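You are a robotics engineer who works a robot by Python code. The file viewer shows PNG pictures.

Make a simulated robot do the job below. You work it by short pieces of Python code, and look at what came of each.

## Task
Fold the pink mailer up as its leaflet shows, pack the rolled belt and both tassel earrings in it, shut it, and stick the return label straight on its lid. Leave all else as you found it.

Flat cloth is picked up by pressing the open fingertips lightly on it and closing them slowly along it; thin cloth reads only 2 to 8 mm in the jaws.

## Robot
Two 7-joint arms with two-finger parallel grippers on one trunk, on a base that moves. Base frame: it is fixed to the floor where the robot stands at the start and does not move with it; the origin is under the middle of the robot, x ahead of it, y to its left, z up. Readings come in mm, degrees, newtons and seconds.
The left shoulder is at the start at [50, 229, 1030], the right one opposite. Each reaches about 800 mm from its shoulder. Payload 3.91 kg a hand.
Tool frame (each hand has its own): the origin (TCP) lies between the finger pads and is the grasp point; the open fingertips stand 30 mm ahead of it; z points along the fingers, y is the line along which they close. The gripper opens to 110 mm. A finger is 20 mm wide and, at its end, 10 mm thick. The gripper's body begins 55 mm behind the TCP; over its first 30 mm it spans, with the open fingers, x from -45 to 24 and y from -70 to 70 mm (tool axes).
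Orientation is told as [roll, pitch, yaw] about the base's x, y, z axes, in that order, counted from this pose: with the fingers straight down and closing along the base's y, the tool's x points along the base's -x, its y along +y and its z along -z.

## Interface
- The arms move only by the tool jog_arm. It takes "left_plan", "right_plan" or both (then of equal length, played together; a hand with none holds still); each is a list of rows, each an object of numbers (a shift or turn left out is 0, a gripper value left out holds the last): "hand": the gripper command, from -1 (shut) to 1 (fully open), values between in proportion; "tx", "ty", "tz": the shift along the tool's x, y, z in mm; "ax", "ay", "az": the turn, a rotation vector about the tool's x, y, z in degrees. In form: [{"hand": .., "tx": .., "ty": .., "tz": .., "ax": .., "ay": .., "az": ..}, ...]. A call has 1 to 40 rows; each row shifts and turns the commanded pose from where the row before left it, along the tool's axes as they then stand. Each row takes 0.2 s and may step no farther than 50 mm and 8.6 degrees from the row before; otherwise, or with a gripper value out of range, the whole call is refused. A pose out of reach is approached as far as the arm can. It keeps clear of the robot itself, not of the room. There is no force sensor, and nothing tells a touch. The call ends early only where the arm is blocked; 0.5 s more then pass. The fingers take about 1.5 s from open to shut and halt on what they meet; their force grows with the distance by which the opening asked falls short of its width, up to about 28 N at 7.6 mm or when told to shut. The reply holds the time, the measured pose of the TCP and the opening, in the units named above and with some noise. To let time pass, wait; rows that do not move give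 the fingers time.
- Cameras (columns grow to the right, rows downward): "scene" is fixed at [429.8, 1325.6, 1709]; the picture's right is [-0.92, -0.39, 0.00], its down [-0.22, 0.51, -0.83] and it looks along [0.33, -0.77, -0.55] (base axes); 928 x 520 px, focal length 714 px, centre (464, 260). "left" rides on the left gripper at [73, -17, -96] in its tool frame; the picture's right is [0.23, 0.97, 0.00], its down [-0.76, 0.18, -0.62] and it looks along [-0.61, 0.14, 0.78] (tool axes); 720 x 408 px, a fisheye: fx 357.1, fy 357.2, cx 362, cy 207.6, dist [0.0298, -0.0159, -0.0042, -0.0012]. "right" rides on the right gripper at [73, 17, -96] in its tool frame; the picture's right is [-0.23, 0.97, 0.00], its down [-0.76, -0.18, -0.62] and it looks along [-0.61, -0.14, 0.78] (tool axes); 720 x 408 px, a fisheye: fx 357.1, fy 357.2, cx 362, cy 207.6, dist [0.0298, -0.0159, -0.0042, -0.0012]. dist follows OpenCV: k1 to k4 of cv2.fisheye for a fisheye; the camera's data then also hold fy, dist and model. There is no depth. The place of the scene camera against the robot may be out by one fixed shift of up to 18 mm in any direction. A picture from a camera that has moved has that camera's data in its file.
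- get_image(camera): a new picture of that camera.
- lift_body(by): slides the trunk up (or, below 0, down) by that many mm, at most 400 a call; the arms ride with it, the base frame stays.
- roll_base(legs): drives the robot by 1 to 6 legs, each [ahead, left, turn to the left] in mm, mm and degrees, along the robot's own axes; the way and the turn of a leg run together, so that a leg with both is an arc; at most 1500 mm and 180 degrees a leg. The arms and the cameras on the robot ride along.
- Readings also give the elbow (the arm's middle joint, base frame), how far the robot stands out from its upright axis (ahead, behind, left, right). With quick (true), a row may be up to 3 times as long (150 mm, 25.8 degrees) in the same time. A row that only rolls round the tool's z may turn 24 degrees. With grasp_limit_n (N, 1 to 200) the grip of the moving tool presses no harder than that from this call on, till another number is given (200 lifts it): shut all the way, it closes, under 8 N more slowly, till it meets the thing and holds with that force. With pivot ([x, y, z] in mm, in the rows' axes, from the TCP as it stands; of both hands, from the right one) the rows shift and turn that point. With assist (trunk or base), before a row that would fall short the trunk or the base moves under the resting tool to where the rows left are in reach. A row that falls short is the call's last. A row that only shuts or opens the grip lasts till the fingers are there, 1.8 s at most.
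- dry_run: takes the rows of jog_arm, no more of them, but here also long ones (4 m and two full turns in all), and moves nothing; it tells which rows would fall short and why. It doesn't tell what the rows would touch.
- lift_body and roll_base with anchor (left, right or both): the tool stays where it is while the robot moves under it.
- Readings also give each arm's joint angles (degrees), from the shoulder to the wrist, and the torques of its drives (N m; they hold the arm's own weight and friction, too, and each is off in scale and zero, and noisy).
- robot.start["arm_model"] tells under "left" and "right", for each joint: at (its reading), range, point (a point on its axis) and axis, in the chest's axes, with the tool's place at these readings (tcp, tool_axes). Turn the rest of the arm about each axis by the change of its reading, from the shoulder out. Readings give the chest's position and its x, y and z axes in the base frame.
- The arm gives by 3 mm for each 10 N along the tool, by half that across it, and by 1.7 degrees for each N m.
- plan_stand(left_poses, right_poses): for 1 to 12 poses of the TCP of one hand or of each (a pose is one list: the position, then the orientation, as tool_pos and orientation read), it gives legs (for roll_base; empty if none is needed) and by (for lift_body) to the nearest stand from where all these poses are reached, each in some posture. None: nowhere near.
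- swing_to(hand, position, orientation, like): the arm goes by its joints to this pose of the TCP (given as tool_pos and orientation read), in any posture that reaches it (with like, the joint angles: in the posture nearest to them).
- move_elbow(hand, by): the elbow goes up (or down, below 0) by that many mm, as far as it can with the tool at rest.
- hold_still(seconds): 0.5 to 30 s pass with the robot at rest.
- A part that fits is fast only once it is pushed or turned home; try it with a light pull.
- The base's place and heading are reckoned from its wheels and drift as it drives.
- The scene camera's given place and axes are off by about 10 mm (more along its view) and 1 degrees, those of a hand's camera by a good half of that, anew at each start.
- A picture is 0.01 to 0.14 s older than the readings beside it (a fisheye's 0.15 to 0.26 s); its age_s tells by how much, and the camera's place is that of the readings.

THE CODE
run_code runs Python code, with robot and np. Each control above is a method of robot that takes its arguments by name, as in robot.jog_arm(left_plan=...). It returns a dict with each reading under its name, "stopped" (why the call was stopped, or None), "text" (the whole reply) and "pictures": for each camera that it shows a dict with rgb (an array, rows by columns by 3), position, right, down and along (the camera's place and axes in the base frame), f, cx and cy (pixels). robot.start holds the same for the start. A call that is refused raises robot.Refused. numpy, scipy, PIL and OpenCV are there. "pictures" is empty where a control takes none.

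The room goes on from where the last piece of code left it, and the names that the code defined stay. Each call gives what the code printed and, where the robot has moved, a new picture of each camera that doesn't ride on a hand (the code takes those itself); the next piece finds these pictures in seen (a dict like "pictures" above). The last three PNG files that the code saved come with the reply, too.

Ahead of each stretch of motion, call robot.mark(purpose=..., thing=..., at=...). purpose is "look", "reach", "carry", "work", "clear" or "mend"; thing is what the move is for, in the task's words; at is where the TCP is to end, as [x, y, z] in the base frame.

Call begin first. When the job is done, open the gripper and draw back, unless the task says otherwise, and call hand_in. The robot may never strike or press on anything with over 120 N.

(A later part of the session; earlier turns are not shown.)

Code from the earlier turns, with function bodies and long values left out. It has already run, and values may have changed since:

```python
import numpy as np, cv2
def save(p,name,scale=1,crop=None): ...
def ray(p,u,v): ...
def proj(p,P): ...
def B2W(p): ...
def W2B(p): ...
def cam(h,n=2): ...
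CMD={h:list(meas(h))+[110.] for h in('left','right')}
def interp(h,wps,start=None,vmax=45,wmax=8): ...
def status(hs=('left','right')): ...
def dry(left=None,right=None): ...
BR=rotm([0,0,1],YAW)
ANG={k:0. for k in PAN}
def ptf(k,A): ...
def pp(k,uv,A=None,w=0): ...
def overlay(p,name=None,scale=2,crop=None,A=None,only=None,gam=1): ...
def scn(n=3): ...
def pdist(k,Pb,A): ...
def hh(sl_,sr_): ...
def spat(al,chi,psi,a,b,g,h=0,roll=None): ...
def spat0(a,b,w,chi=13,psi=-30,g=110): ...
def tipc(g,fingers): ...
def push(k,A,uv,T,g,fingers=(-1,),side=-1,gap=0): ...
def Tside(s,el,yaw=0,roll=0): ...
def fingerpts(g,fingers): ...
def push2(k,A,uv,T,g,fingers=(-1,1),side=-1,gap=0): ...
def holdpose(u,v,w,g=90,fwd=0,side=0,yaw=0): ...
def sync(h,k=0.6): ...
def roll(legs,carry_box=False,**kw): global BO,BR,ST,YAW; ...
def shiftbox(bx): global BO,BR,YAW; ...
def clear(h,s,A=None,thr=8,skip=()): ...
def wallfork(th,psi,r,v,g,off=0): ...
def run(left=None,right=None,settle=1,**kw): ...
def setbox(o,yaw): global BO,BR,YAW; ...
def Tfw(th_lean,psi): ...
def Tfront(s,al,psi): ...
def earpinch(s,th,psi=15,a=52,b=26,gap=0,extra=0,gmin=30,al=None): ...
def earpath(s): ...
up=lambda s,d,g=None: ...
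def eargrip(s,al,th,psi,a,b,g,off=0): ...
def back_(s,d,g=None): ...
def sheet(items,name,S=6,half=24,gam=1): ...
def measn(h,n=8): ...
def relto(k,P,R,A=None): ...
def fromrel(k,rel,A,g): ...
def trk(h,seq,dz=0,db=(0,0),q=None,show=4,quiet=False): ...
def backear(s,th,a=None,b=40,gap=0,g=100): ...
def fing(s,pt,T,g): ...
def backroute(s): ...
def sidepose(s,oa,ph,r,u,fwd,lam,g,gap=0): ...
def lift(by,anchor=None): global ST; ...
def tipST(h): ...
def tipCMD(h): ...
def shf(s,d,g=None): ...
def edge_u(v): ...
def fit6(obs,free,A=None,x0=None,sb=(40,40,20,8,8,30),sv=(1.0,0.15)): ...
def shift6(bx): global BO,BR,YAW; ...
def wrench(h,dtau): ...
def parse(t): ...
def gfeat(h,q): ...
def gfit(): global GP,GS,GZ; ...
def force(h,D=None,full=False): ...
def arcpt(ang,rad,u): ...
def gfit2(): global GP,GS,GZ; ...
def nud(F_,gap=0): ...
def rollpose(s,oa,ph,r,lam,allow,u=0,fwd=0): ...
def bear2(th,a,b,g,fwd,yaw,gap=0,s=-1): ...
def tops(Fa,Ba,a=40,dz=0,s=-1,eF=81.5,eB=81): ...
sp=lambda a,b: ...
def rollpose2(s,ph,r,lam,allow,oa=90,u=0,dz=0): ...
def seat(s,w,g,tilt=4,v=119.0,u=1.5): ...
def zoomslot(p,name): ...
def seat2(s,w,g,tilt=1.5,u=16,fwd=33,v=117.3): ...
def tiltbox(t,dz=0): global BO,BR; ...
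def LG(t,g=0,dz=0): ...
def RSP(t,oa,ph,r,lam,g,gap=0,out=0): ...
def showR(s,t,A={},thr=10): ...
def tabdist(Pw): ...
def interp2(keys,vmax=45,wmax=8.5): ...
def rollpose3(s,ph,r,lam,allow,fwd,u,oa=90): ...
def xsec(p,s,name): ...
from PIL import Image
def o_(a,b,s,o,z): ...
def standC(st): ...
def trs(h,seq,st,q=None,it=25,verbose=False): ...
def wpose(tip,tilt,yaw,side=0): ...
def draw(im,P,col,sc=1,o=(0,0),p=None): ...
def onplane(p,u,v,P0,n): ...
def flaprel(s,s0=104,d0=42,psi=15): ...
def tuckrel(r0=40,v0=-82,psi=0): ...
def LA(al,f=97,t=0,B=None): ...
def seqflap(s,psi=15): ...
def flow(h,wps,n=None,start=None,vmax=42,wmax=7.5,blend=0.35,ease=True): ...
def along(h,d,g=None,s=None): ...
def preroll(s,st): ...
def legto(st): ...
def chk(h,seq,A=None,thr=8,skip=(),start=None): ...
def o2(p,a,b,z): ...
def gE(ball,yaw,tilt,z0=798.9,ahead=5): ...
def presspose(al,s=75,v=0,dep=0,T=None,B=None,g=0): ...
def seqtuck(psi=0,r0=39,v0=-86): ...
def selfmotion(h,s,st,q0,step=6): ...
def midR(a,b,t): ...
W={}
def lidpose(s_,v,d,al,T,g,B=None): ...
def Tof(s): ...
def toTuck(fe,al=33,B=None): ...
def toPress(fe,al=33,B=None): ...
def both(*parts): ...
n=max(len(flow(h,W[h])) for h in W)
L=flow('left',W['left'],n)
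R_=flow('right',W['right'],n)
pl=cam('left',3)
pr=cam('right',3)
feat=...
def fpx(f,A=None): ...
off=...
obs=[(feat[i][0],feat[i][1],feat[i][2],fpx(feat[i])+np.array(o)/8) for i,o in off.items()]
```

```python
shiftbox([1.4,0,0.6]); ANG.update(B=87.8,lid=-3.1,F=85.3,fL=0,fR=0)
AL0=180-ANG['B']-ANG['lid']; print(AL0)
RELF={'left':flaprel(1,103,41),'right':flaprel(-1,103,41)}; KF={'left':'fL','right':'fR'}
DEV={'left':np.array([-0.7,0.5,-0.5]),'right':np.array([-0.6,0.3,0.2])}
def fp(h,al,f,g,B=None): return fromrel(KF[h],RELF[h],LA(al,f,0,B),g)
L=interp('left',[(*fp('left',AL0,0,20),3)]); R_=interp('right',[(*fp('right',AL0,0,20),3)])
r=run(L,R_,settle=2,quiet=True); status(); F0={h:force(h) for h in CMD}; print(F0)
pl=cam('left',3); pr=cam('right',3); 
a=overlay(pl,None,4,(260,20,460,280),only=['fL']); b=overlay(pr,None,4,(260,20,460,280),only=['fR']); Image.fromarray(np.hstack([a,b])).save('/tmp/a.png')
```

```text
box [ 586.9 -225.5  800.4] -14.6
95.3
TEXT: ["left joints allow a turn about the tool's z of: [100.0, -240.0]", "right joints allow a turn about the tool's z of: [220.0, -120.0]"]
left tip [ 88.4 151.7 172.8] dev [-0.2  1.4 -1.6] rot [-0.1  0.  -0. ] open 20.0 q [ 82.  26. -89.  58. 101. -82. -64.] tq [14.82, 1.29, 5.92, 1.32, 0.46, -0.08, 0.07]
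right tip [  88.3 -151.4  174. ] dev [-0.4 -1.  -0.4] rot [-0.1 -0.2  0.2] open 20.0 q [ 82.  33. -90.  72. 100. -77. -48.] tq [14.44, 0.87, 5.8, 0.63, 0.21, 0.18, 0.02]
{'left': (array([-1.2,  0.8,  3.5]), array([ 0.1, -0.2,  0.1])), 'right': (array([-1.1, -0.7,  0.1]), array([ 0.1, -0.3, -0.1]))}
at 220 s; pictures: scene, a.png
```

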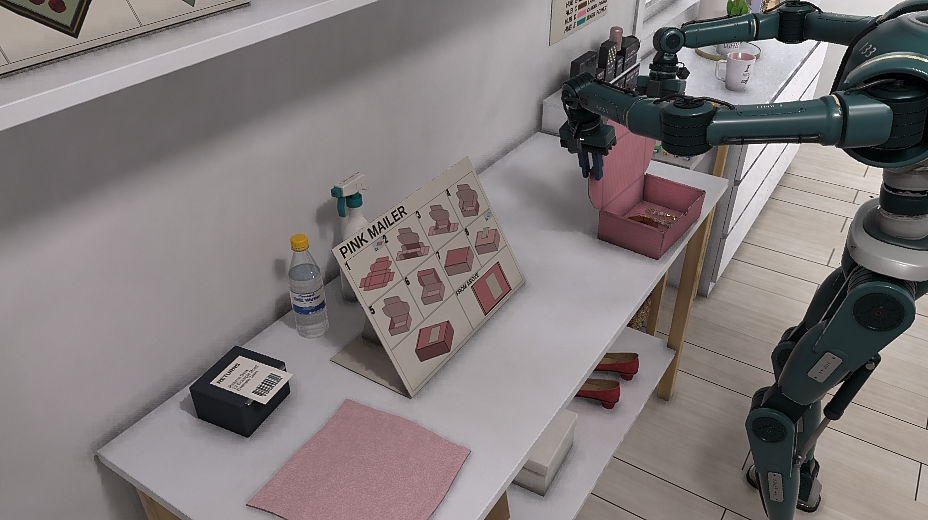

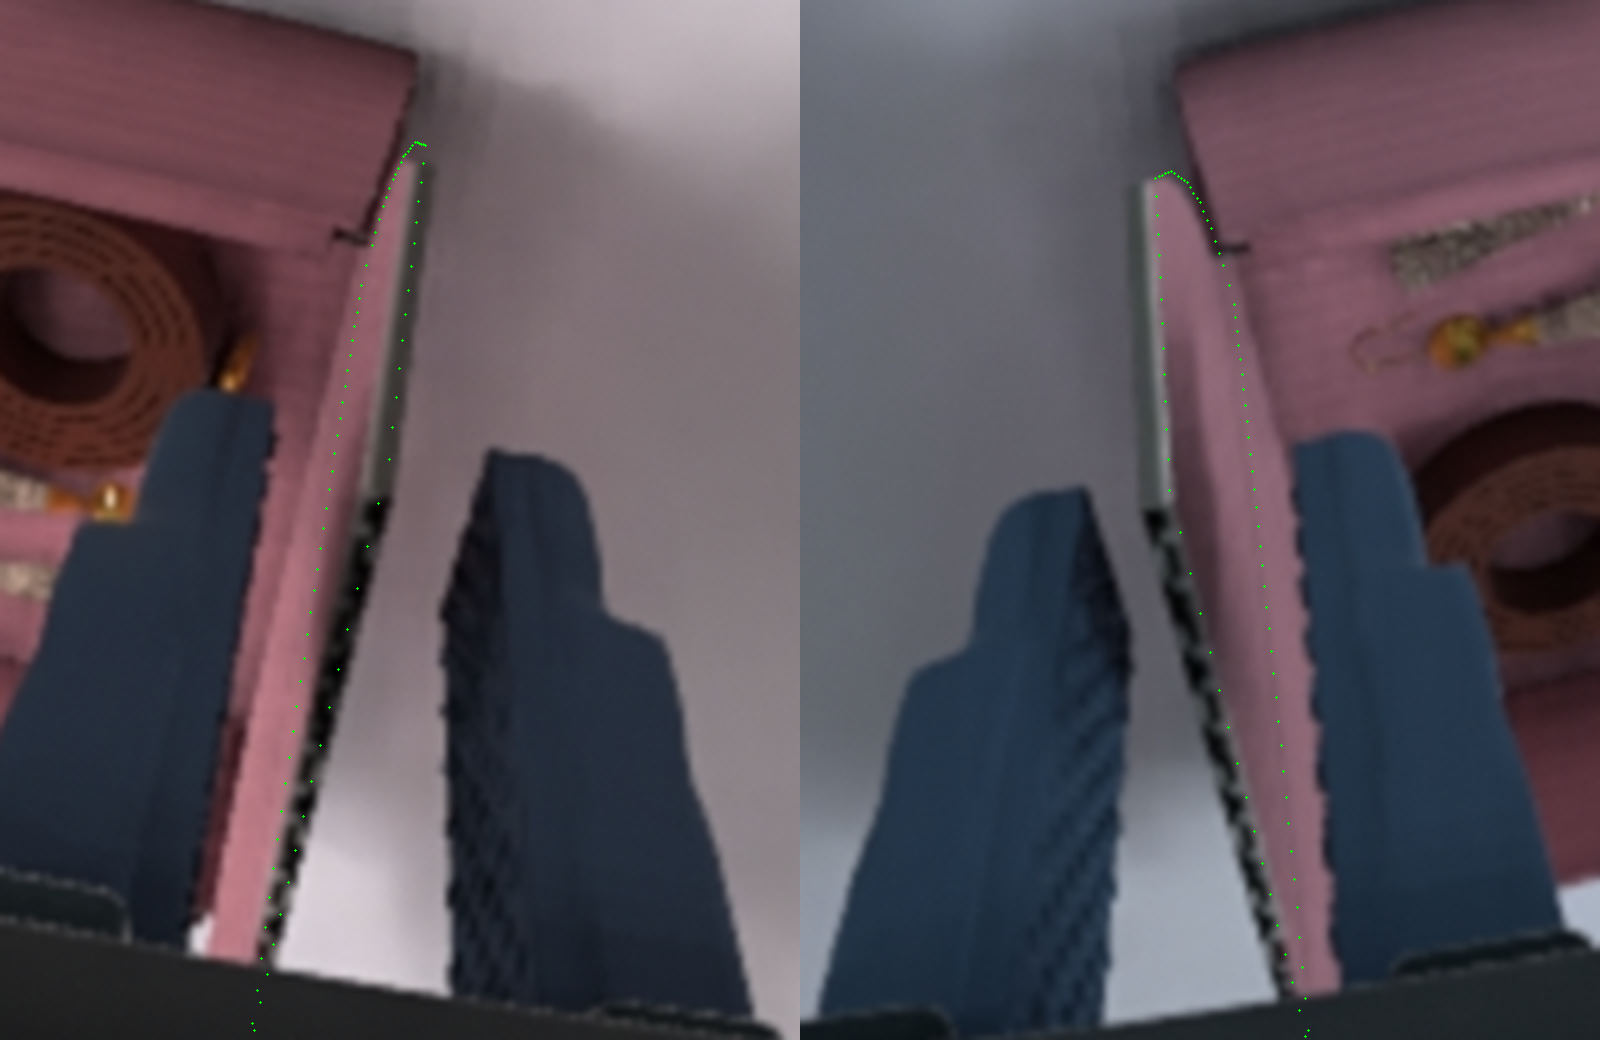

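```python
r=run([fp('left',AL0,0,0)],[fp('right',AL0,0,0)],settle=1,quiet=True,grasp_limit_n=200); print(r['left_gripper_width'],r['right_gripper_width'],force('left'),force('right'))
if min(r['left_gripper_width'],r['right_gripper_width'])>0.5:
    fs=[4,11,19,27,35,43,50]
    robot.mark(purpose='work',thing="side flaps of the mailer's lid: fold in",at=[float(x) for x in fp('left',AL0,97,0)[0]])
    r=run([fp('left',AL0,f,0) for f in fs],[fp('right',AL0,f,0) for f in fs],settle=2,quiet=True); status(); print(force('left'),force('right'))
    A={**ANG,**LA(AL0,50)}
    pl=cam('left'); pr=cam('right'); overlay(pl,'/tmp/l.png',A=A); overlay(pr,'/tmp/r.png',A=A)
```

```text
TEXT: ["left joints allow a turn about the tool's z of: [100.0, -240.0]", "right joints allow a turn about the tool's z of: [220.0, -120.0]"]
2.0 2.0 (array([-0.7,  0.8,  2.6]), array([-0. , -0.1,  0.1])) (array([-0.5,  0.1,  0.9]), array([ 0. , -0.1, -0. ]))
TEXT: ["left joints allow a turn about the tool's z of: [170.0, -160.0]", "right joints allow a turn about the tool's z of: [150.0, -190.0]"]
left tip [ 56.4 136.6 176.3] dev [-0.9  1.  -1. ] rot [-0.  -0.1 -0.3] open 2.0 q [ 84.  35. -95.  85.  88. -70.   5.] tq [12.05, -0.32, 7.3, 0.95, 0.6, 0.19, 0.06]
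right tip [  57.8 -135.8  176.3] dev [ 0.5 -0.  -1. ] rot [-0.2  0.1  0.1] open 2.0 q [ 85.  38. -96.  92.  85. -70.  20.] tq [14.72, -0.94, 7.05, 0.48, 0.18, 0.51, 0.03]
(array([ 1.1, -1.3,  1.4]), array([-0. ,  0.4, -0. ])) (array([0.7, 2.1, 2.5]), array([-0.2,  0.1, -0. ]))
at 223 s; pictures: scene, l.png, r.png
```

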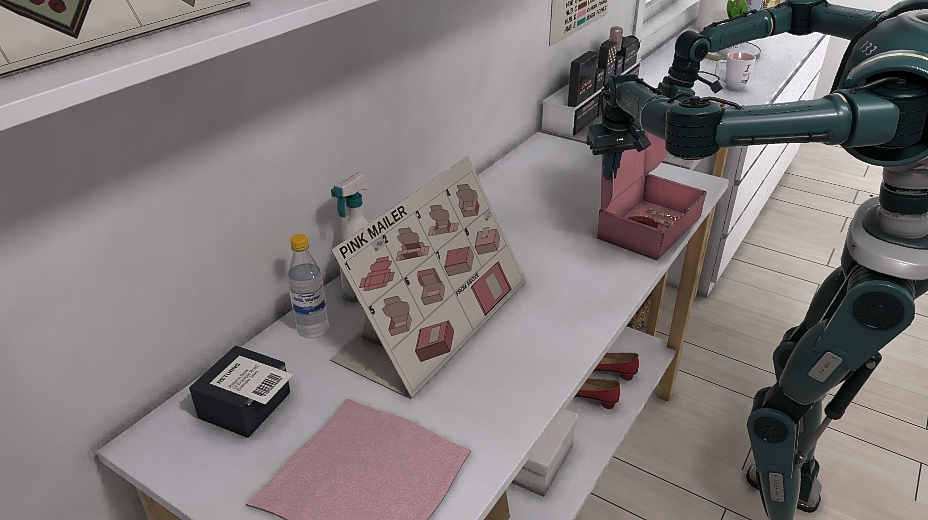

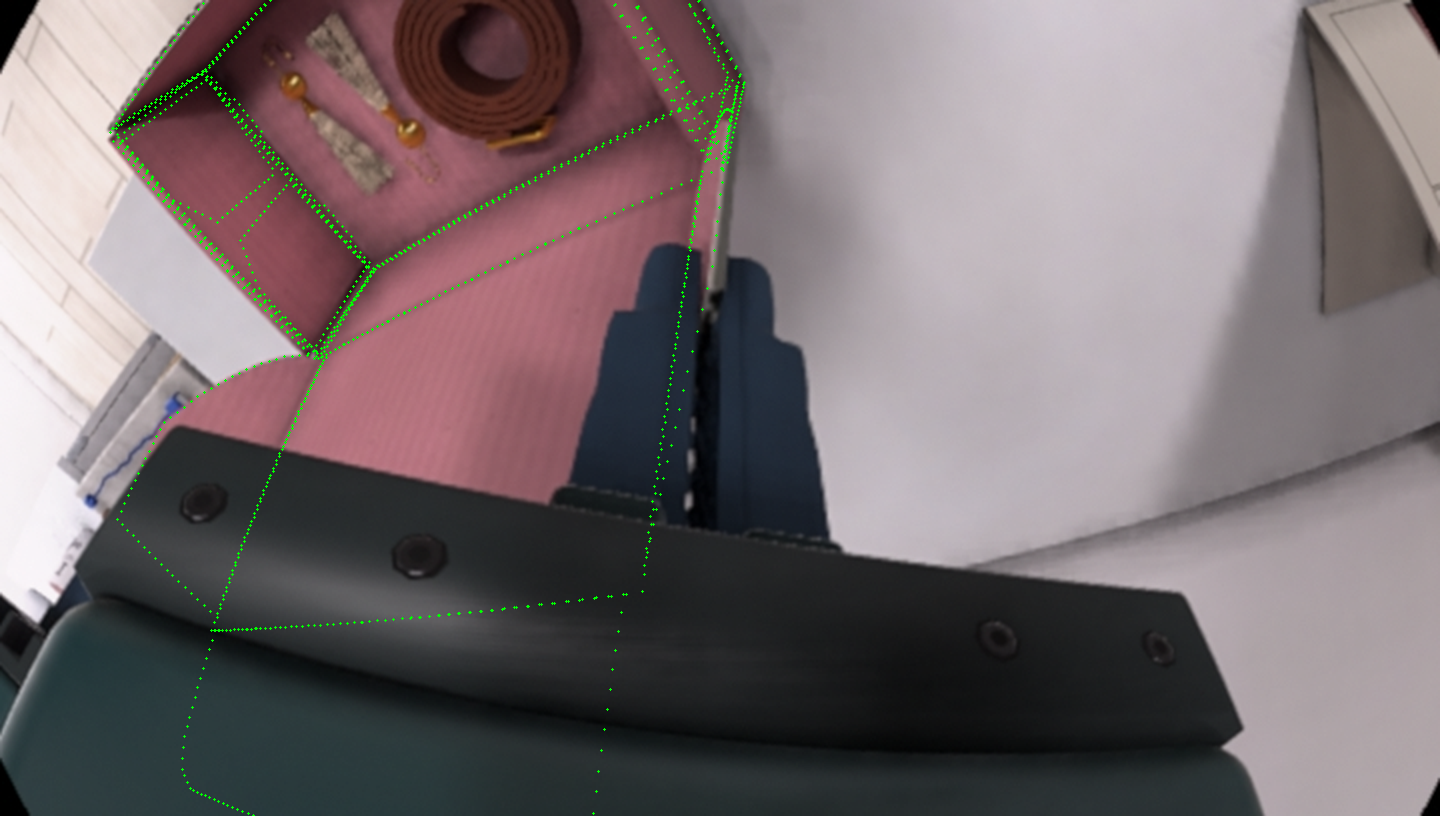

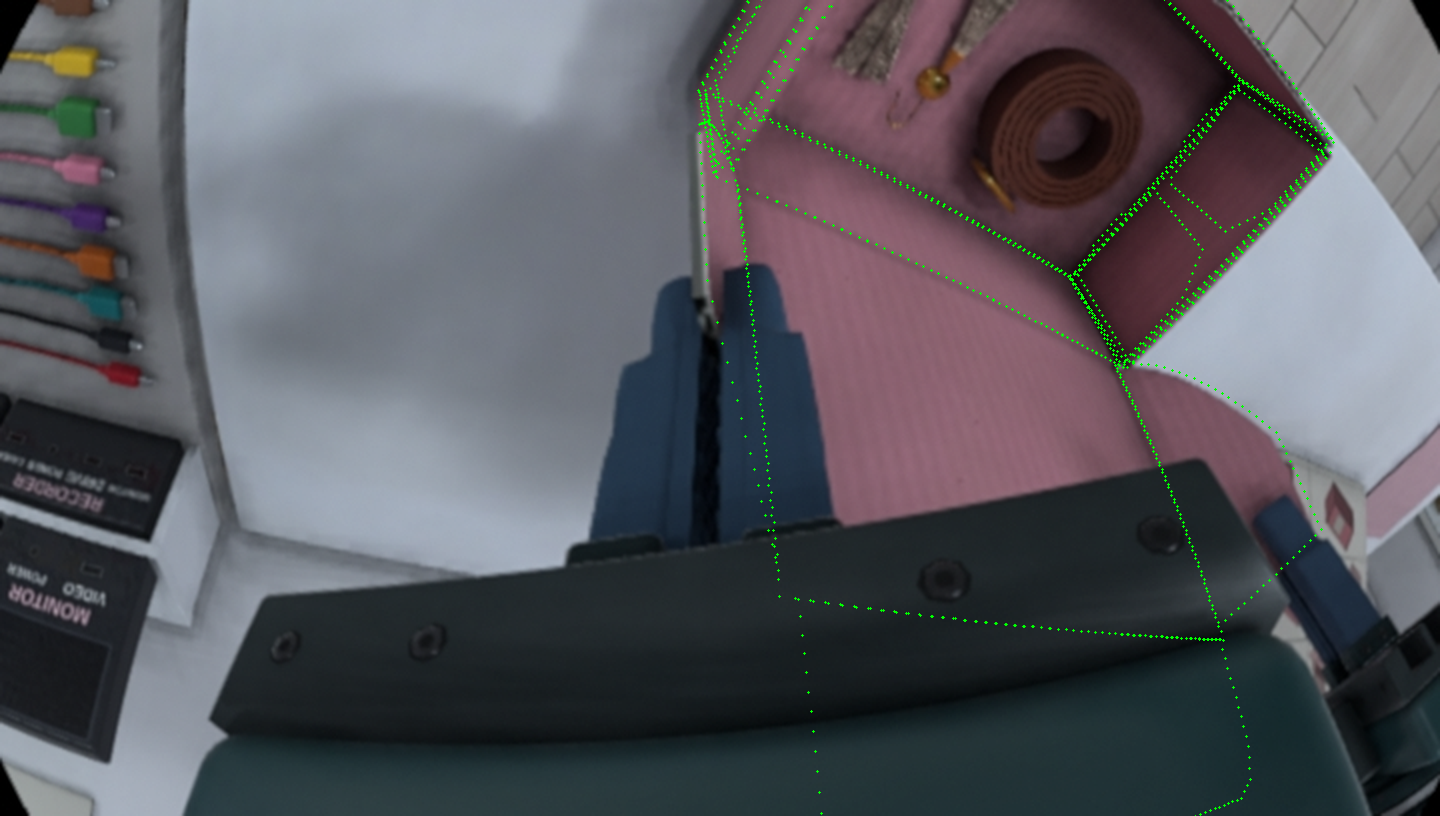

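```python
def Bof(al): return 87.8+3.0*min(1,max(0,(AL0-al)/30))
K=[(AL0,55),(AL0,63),(AL0,71),(AL0,79),(94,87),(91,93),(86,96),(80,96),(76,96)]
r=run([fp('left',a,f,0,Bof(a)) for a,f in K],[fp('right',a,f,0,Bof(a)) for a,f in K],settle=2,quiet=True); status(); print(force('left'),force('right'))
A={**ANG,**LA(76,96,0,Bof(76))}
pl=cam('left'); pr=cam('right'); overlay(pl,'/tmp/l.png',A=A); overlay(pr,'/tmp/r.png',A=A)
```

```text
TEXT: ["left joints allow a turn about the tool's z of: [290.0, -150.0]", "right joints allow a turn about the tool's z of: [140.0, -300.0]"]
left tip [ 12.5 105.7 160.9] dev [ 0.4  0.6 -1. ] rot [0.1 0.1 0. ] open 2.0 q [  85.   35. -104.  113.   49.  -72.   90.] tq [10.63, -0.6, 6.99, 1.44, -0.16, 0.36, -0.01]
right tip [  12.8 -103.9  163.4] dev [0.8 1.1 1.5] rot [0.  0.3 0. ] open 2.0 q [  86.   31. -105.  114.   50.  -78.  102.] tq [12.45, -0.62, 6.05, 0.86, -0.32, 0.41, -0.06]
(array([ 1.7, -2.1,  1.2]), array([0.1, 0.4, 0. ])) (array([0.8, 1.4, 0.9]), array([0.1, 0.3, 0.1]))
at 226 s; pictures: scene, l.png, r.png
```

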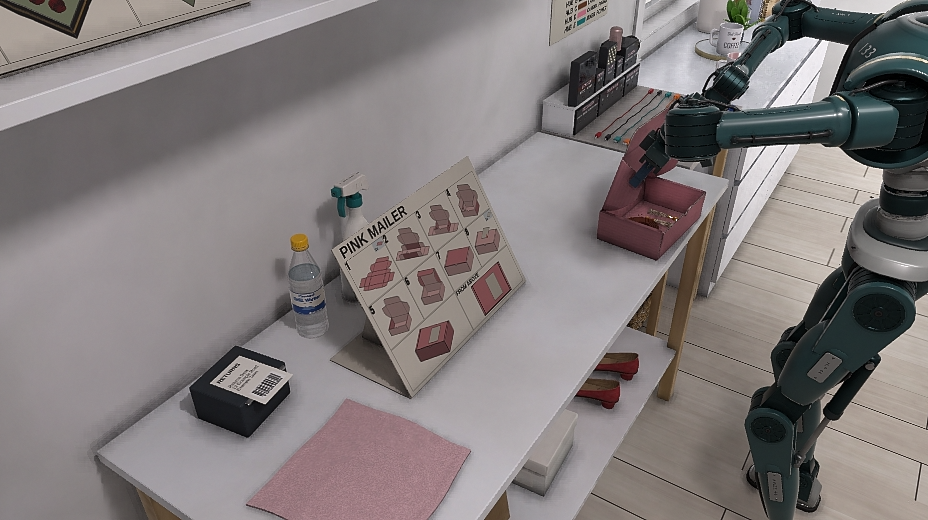

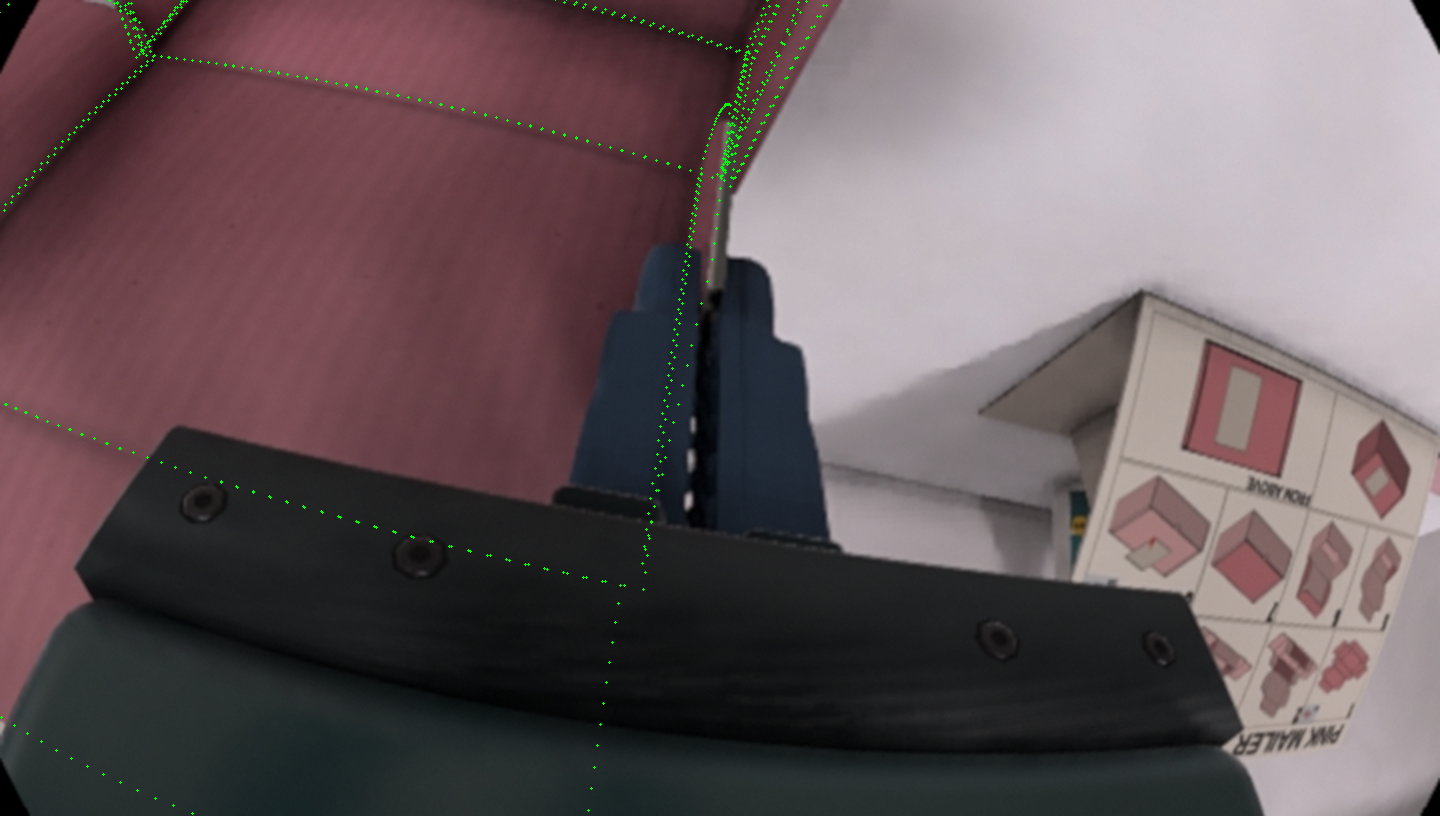

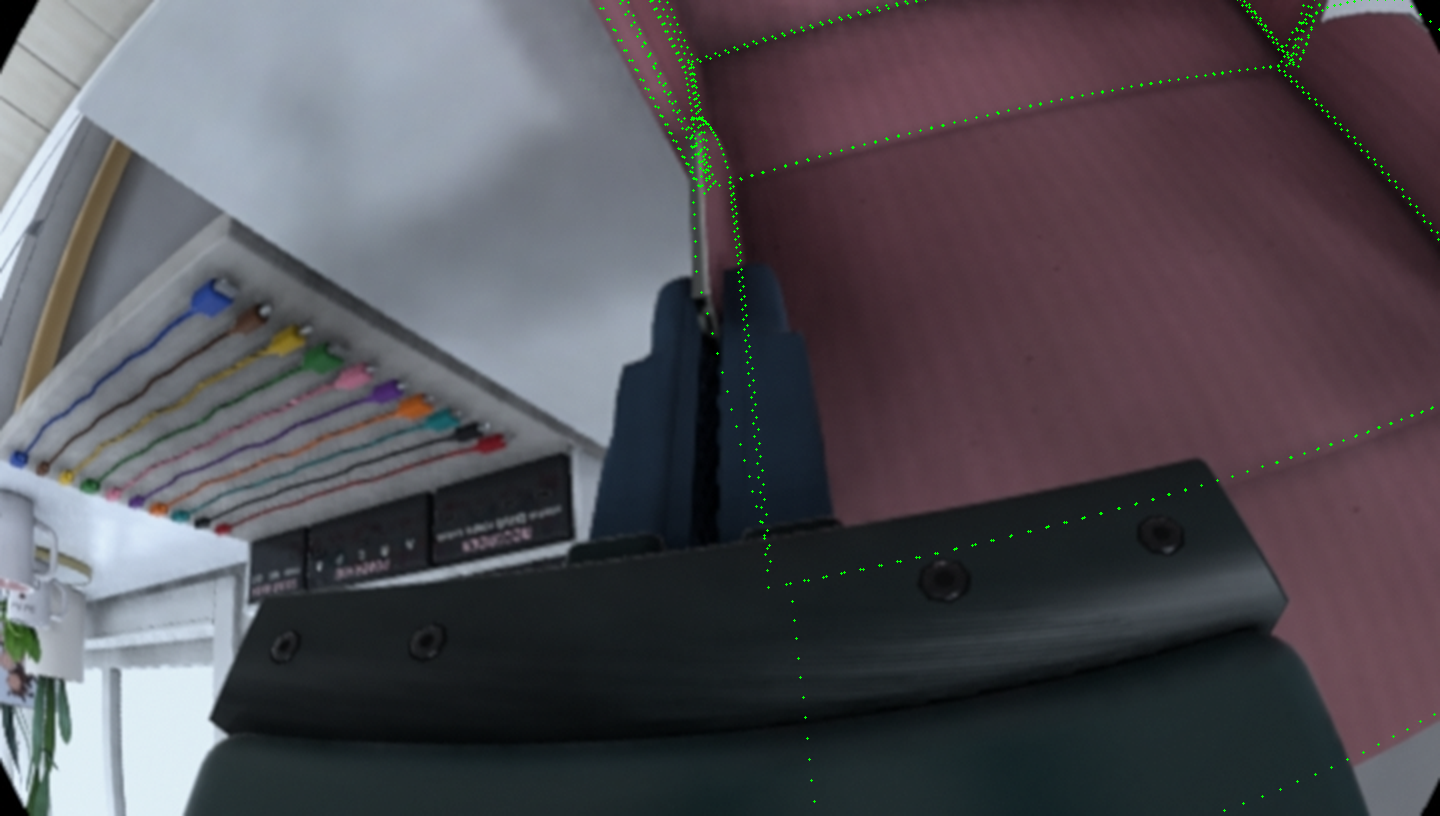

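```python
robot.mark(purpose='work',thing="mailer's lid: lower it with the flaps going inside",at=[float(x) for x in fp('left',33,94,0,90.8)[0]])
K=[(73,96),(68,96),(63,96),(58,96),(54,96)]
r=run([fp('left',a,f,0,Bof(a)) for a,f in K],[fp('right',a,f,0,Bof(a)) for a,f in K],settle=2,quiet=True); status(); print(force('left'),force('right'))
A={**ANG,**LA(54,96,0,Bof(54))}
pl=cam('left'); pr=cam('right'); save(pl,'/tmp/l.png',2); save(pr,'/tmp/r.png',2); S1=scn(); overlay(S1,'/tmp/a.png',6,(565,110,745,290),A=A,only=['base','lid','tuck','oL','F'])
```

```text
TEXT: ["left joints allow a turn about the tool's z of: [310.0, -140.0]", "right joints allow a turn about the tool's z of: [120.0, -330.0]"]
left tip [-18.1 105.3 130.3] dev [ 0.2  0.4 -0.9] rot [ 0.1  0.1 -0.3] open 2.0 q [  73.   37. -114.  123.    7.  -79.  110.] tq [9.98, 1.28, 6.4, 2.91, -0.67, -0.25, 0.05]
right tip [ -15.8 -103.2  132.2] dev [2.6 1.8 1.1] rot [-0.1  0.2  0.2] open 2.0 q [  77.   27. -117.  122.   14.  -92.  123.] tq [10.3, 0.02, 4.34, 2.02, -0.29, 0.11, 0.02]
(array([1.8, 1. , 3.4]), array([-0.2,  0.5, -0.2])) (array([ 1.,  0., -1.]), array([0.2, 0.3, 0.1]))
at 228 s; pictures: scene, l.png, r.png, a.png
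```

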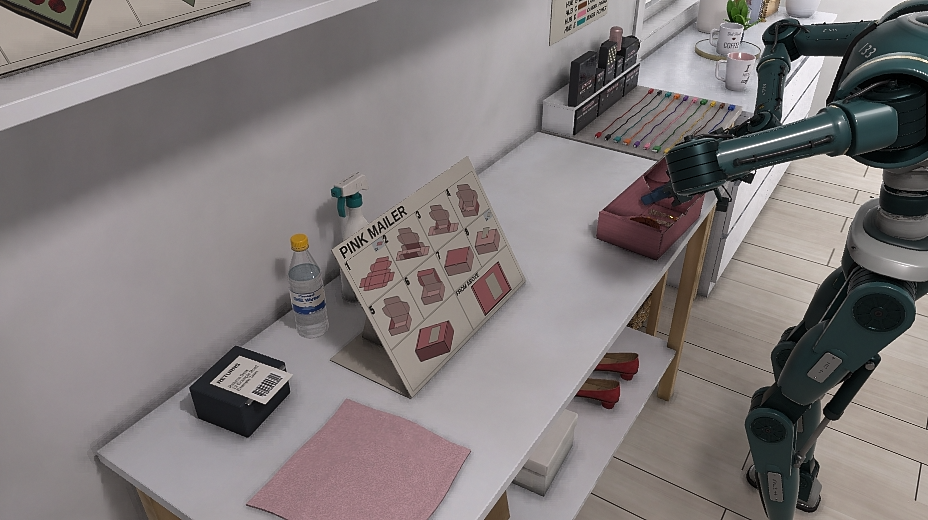

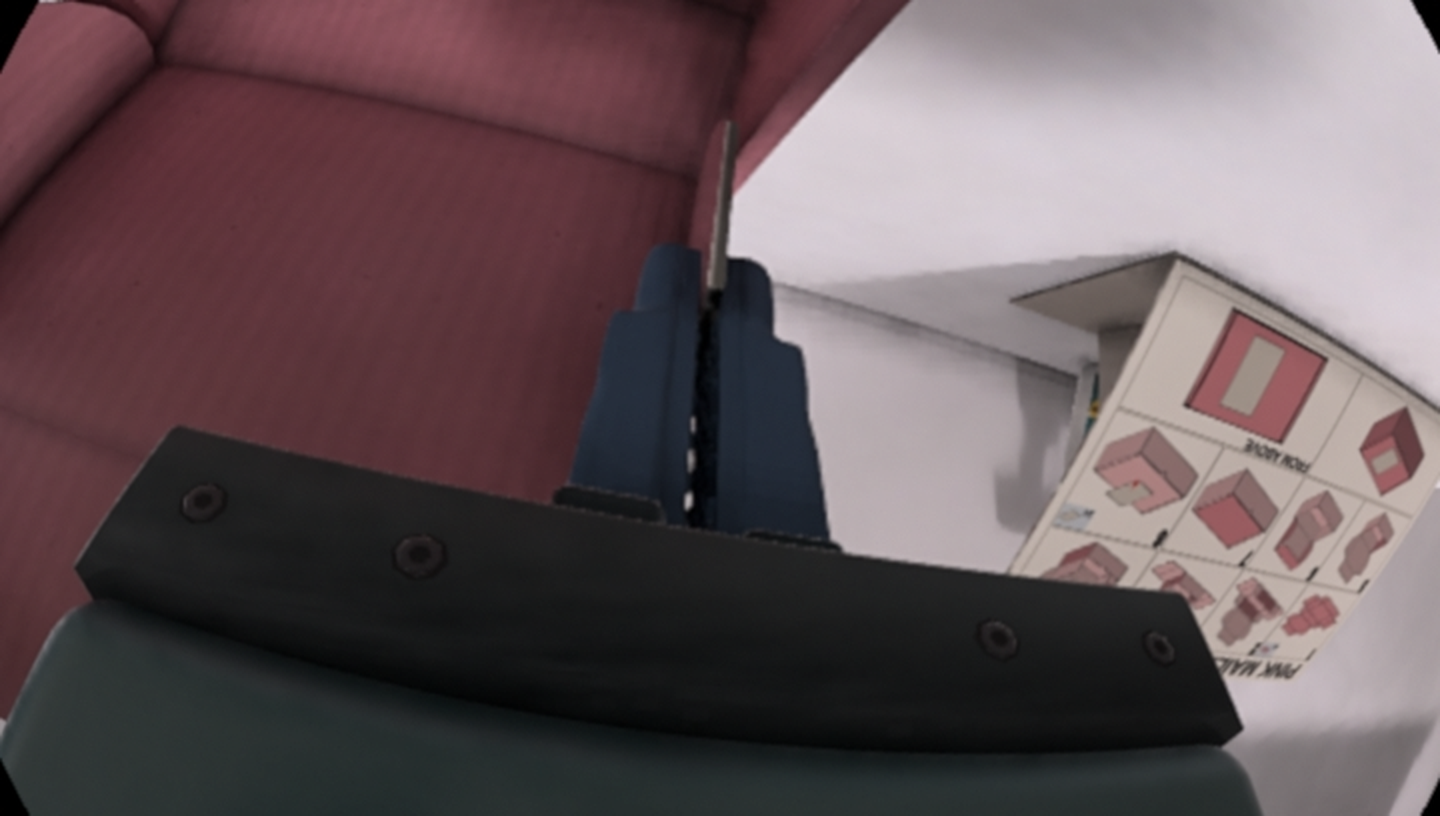

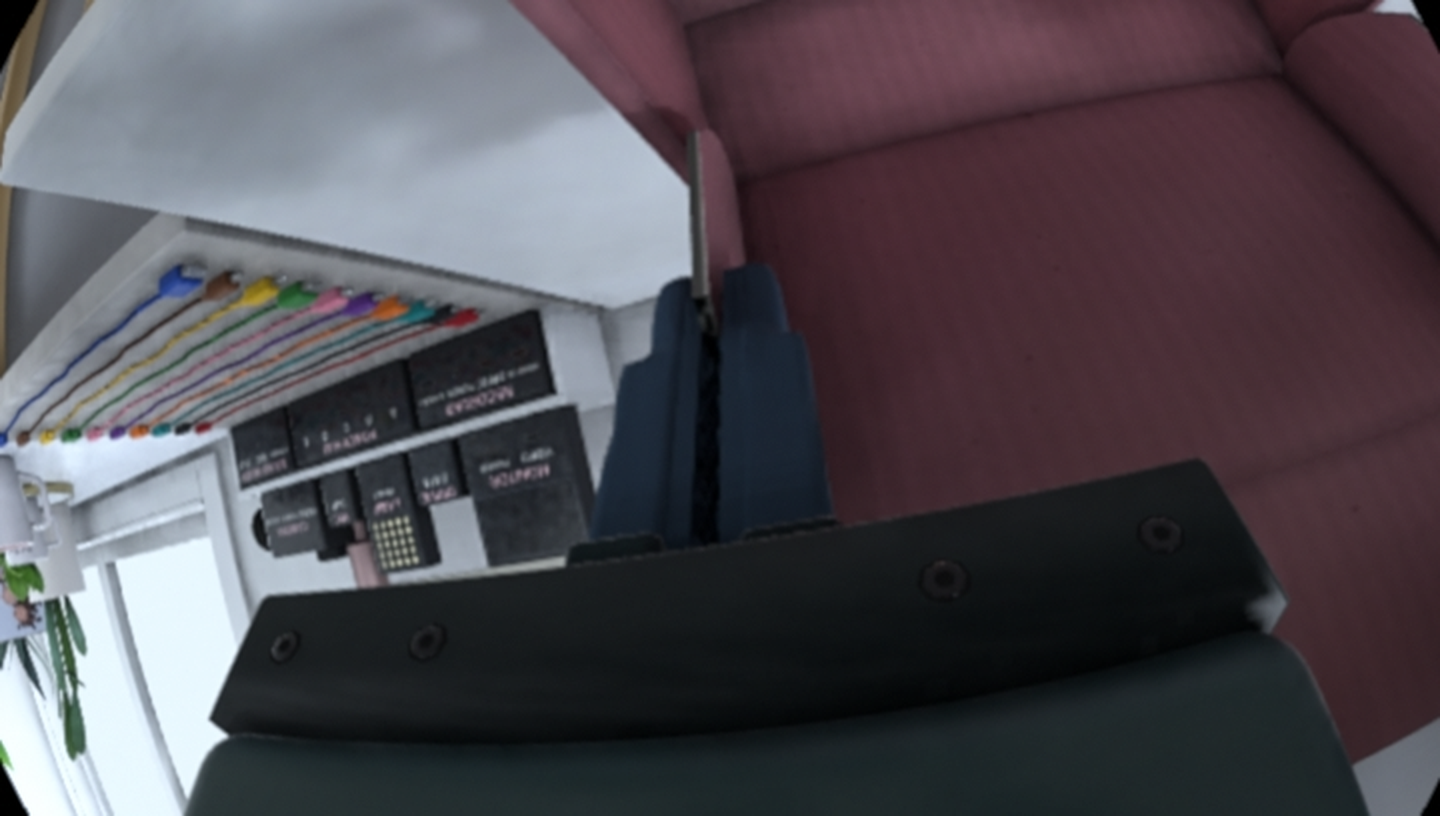

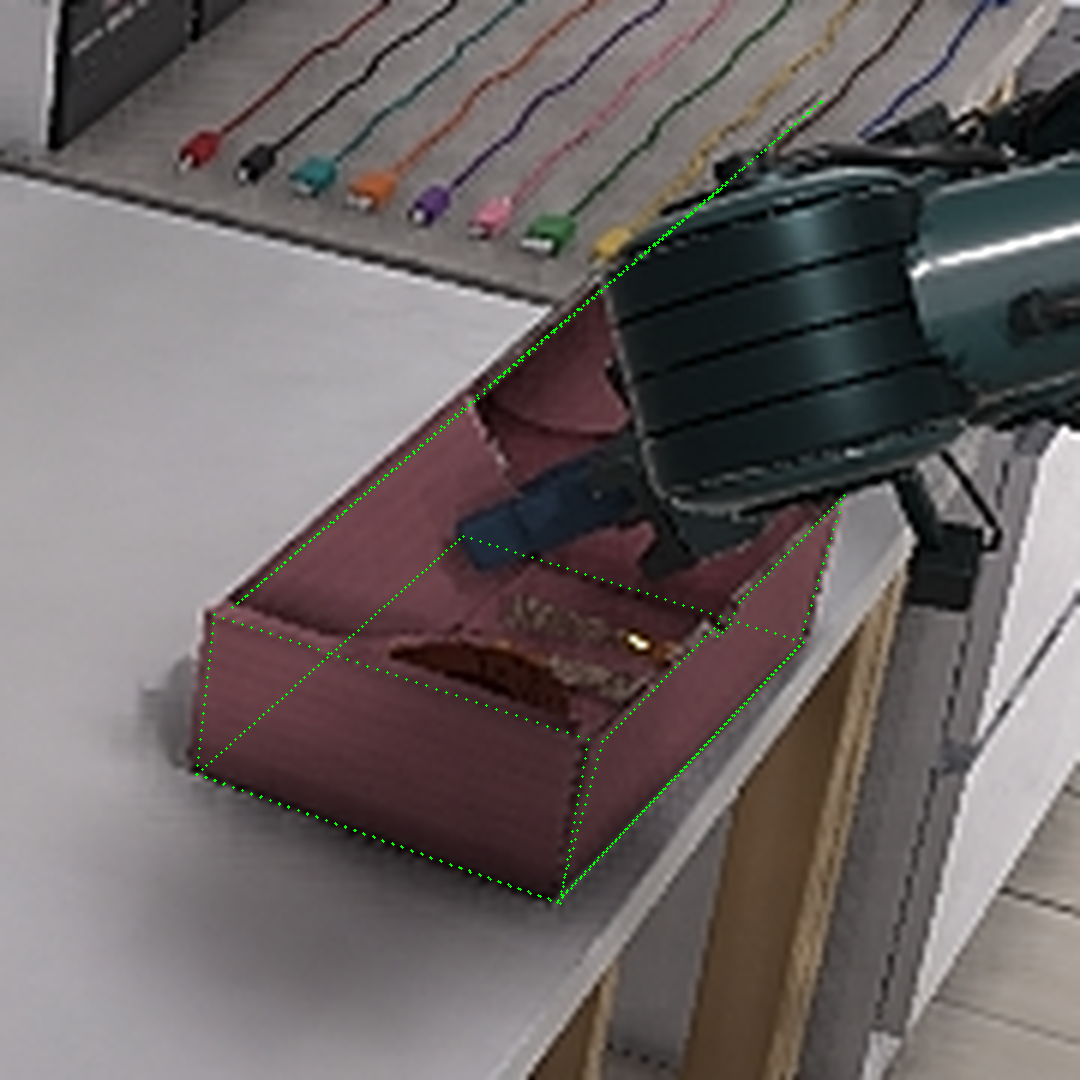

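```python
K=[(51,96),(46,96),(41,95.5),(36.5,95),(33,94)]
L=[fp('left',a,f,0,Bof(a)) for a,f in K]; R_=[fp('right',a,f,0,Bof(a)) for a,f in K]
if dry(L,R_):
    r=run(L,R_,settle=2,quiet=True); status(); print(force('left'),force('right'))
    ANG.update(LA(33,94,0,90.8))
    pl=cam('left'); pr=cam('right'); overlay(pl,'/tmp/l.png'); overlay(pr,'/tmp/r.png'); S1=scn(); overlay(S1,'/tmp/a.png',6,(565,110,745,290),only=['base','lid','tuck','oL','F'])
```

```text
every row is in reach
TEXT: ["left joints allow a turn about the tool's z of: [310.0, -110.0]", "right joints allow a turn about the tool's z of: [90.0, -320.0]"]
left tip [-30.6 107.8  92.2] dev [ 2.7  1.3 -1.7] rot [ 0.1 -0.5  0.1] open 1.9 q [  60.   32. -124.  113.  -29.  -89.  124.] tq [8.38, 1.35, 4.89, 4.29, -0.68, -0.19, 0.1]
right tip [ -31.  -105.4   94.9] dev [2.3 1.  1.1] rot [-0.1 -0.3  0.1] open 2.4 q [  62.   21. -127.  111.  -18. -104.  129.] tq [7.8, -0.12, 2.84, 2.8, 0.05, 0.15, 0.0]
(array([1.1, 0.9, 2.5]), array([-0.2,  0.6, -0.4])) (array([ 0.1, -0. , -3.4]), array([0.1, 0.2, 0.1]))
at 229 s; pictures: scene, l.png, r.png, a.png
```

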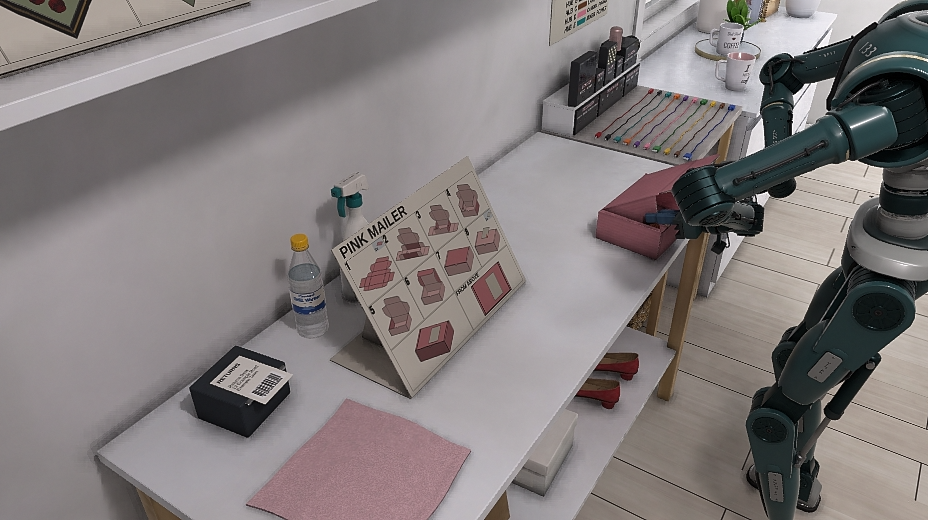

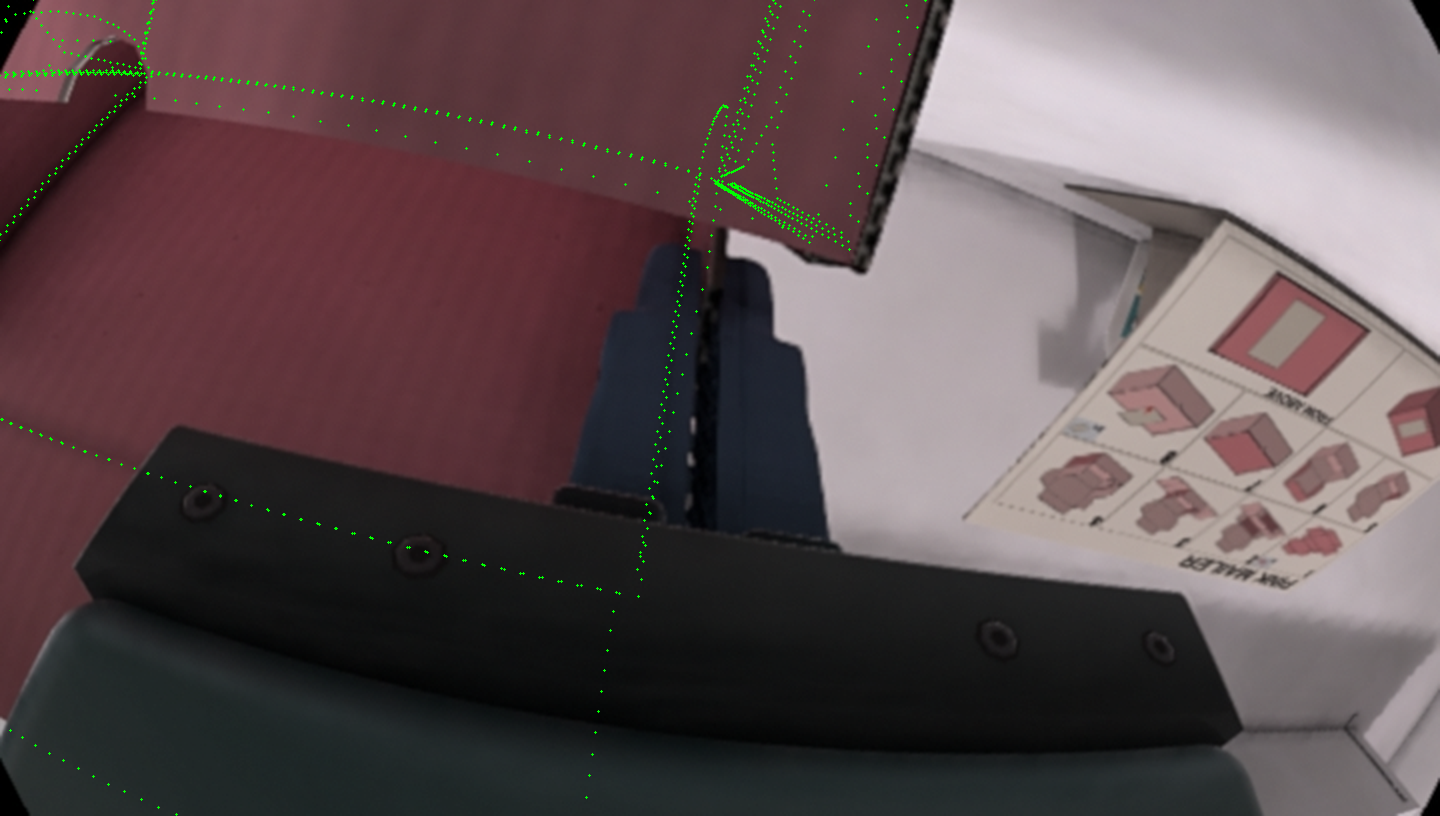

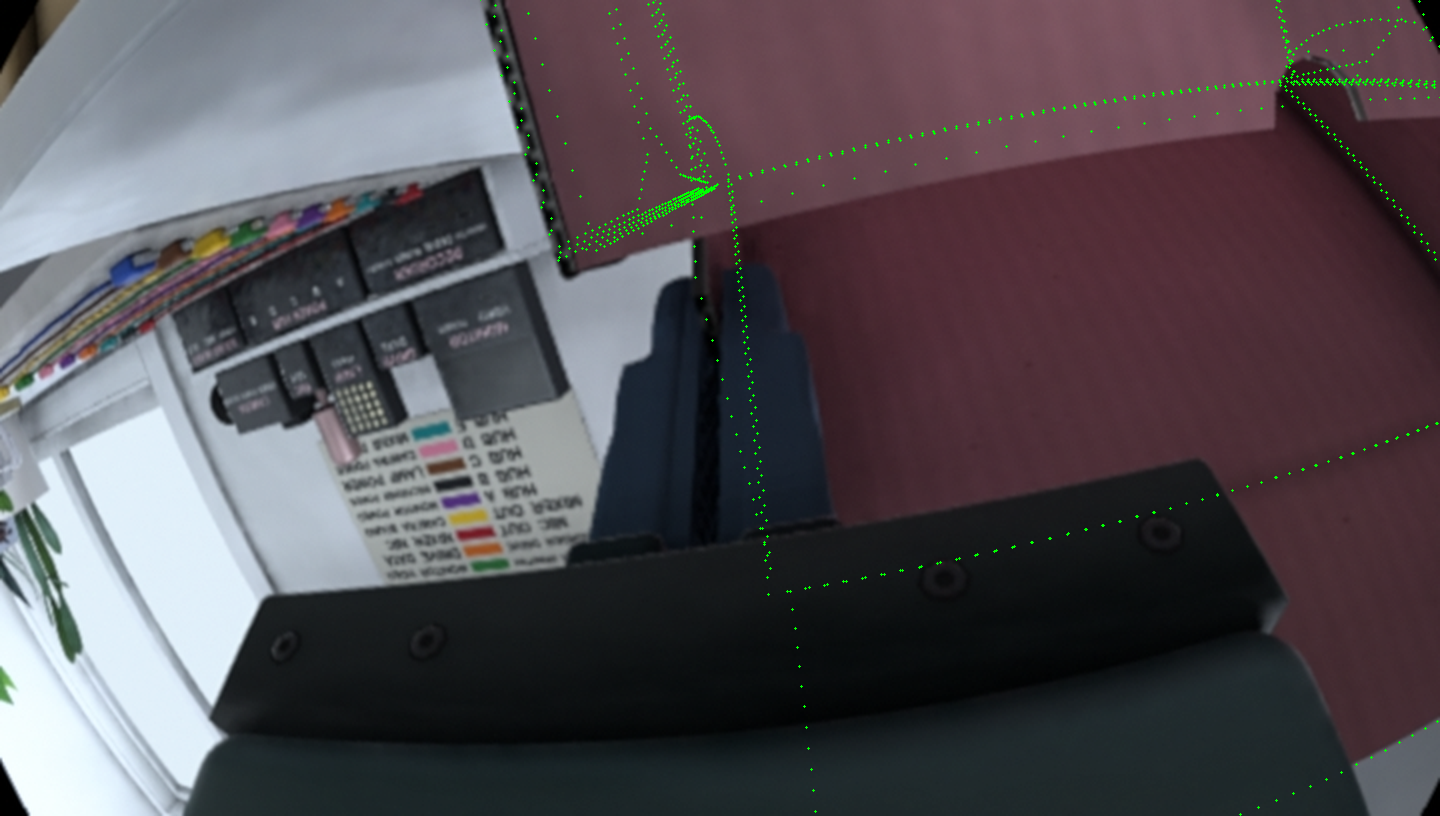

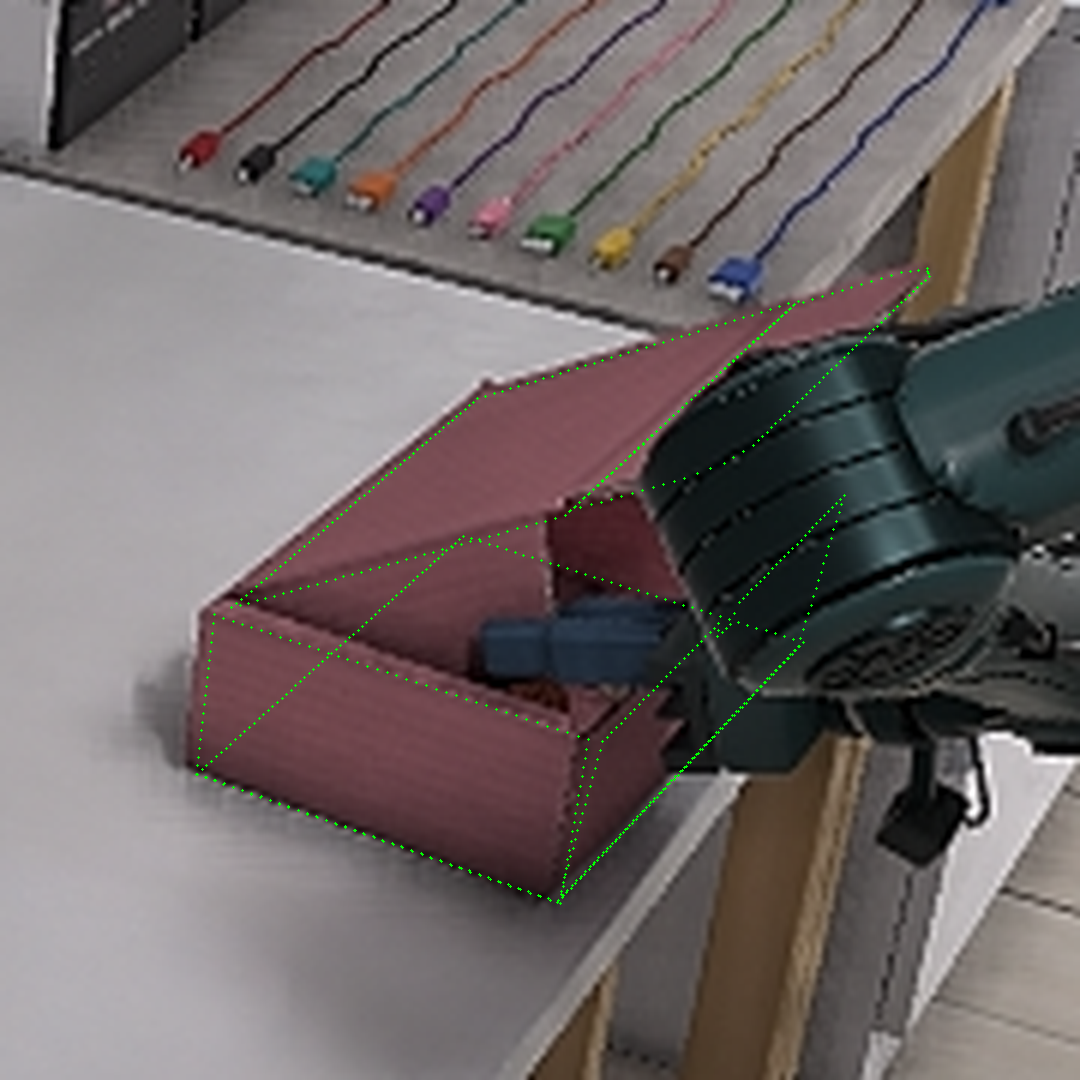

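```python
S1=scn(5)
feat=[(pl,'oL',(-77,193.2,-0.8)),(pl,'F',(-149,10,-2)),(pl,'F',(-149,-10,-2)),(pr,'oR',(-77,-193.2,-0.8)),(pr,'F',(-149,-10,-2)),(pr,'F',(-149,10,-2)),
      (S1,'oL',(77,119,-2)),(S1,'oL',(-77,119,-2)),(S1,'oL',(77,194,-2)),(S1,'oL',(-77,194,-2)),(S1,'oR',(77,-194,-2)),(S1,'fL',(292,109.3,-1)),(S1,'tuck',(360,-95,-1)),(S1,'lid',(149,109.3,-2))]
sheet([(f[0],fpx(f)) for f in feat[:6]],'/tmp/a.png',S=6,half=24,gam=0.7)
sheet([(f[0],fpx(f)) for f in feat[6:]],'/tmp/b.png',S=14,half=10,gam=0.7)
```

```text
at 229 s; pictures: a.png, b.png
```

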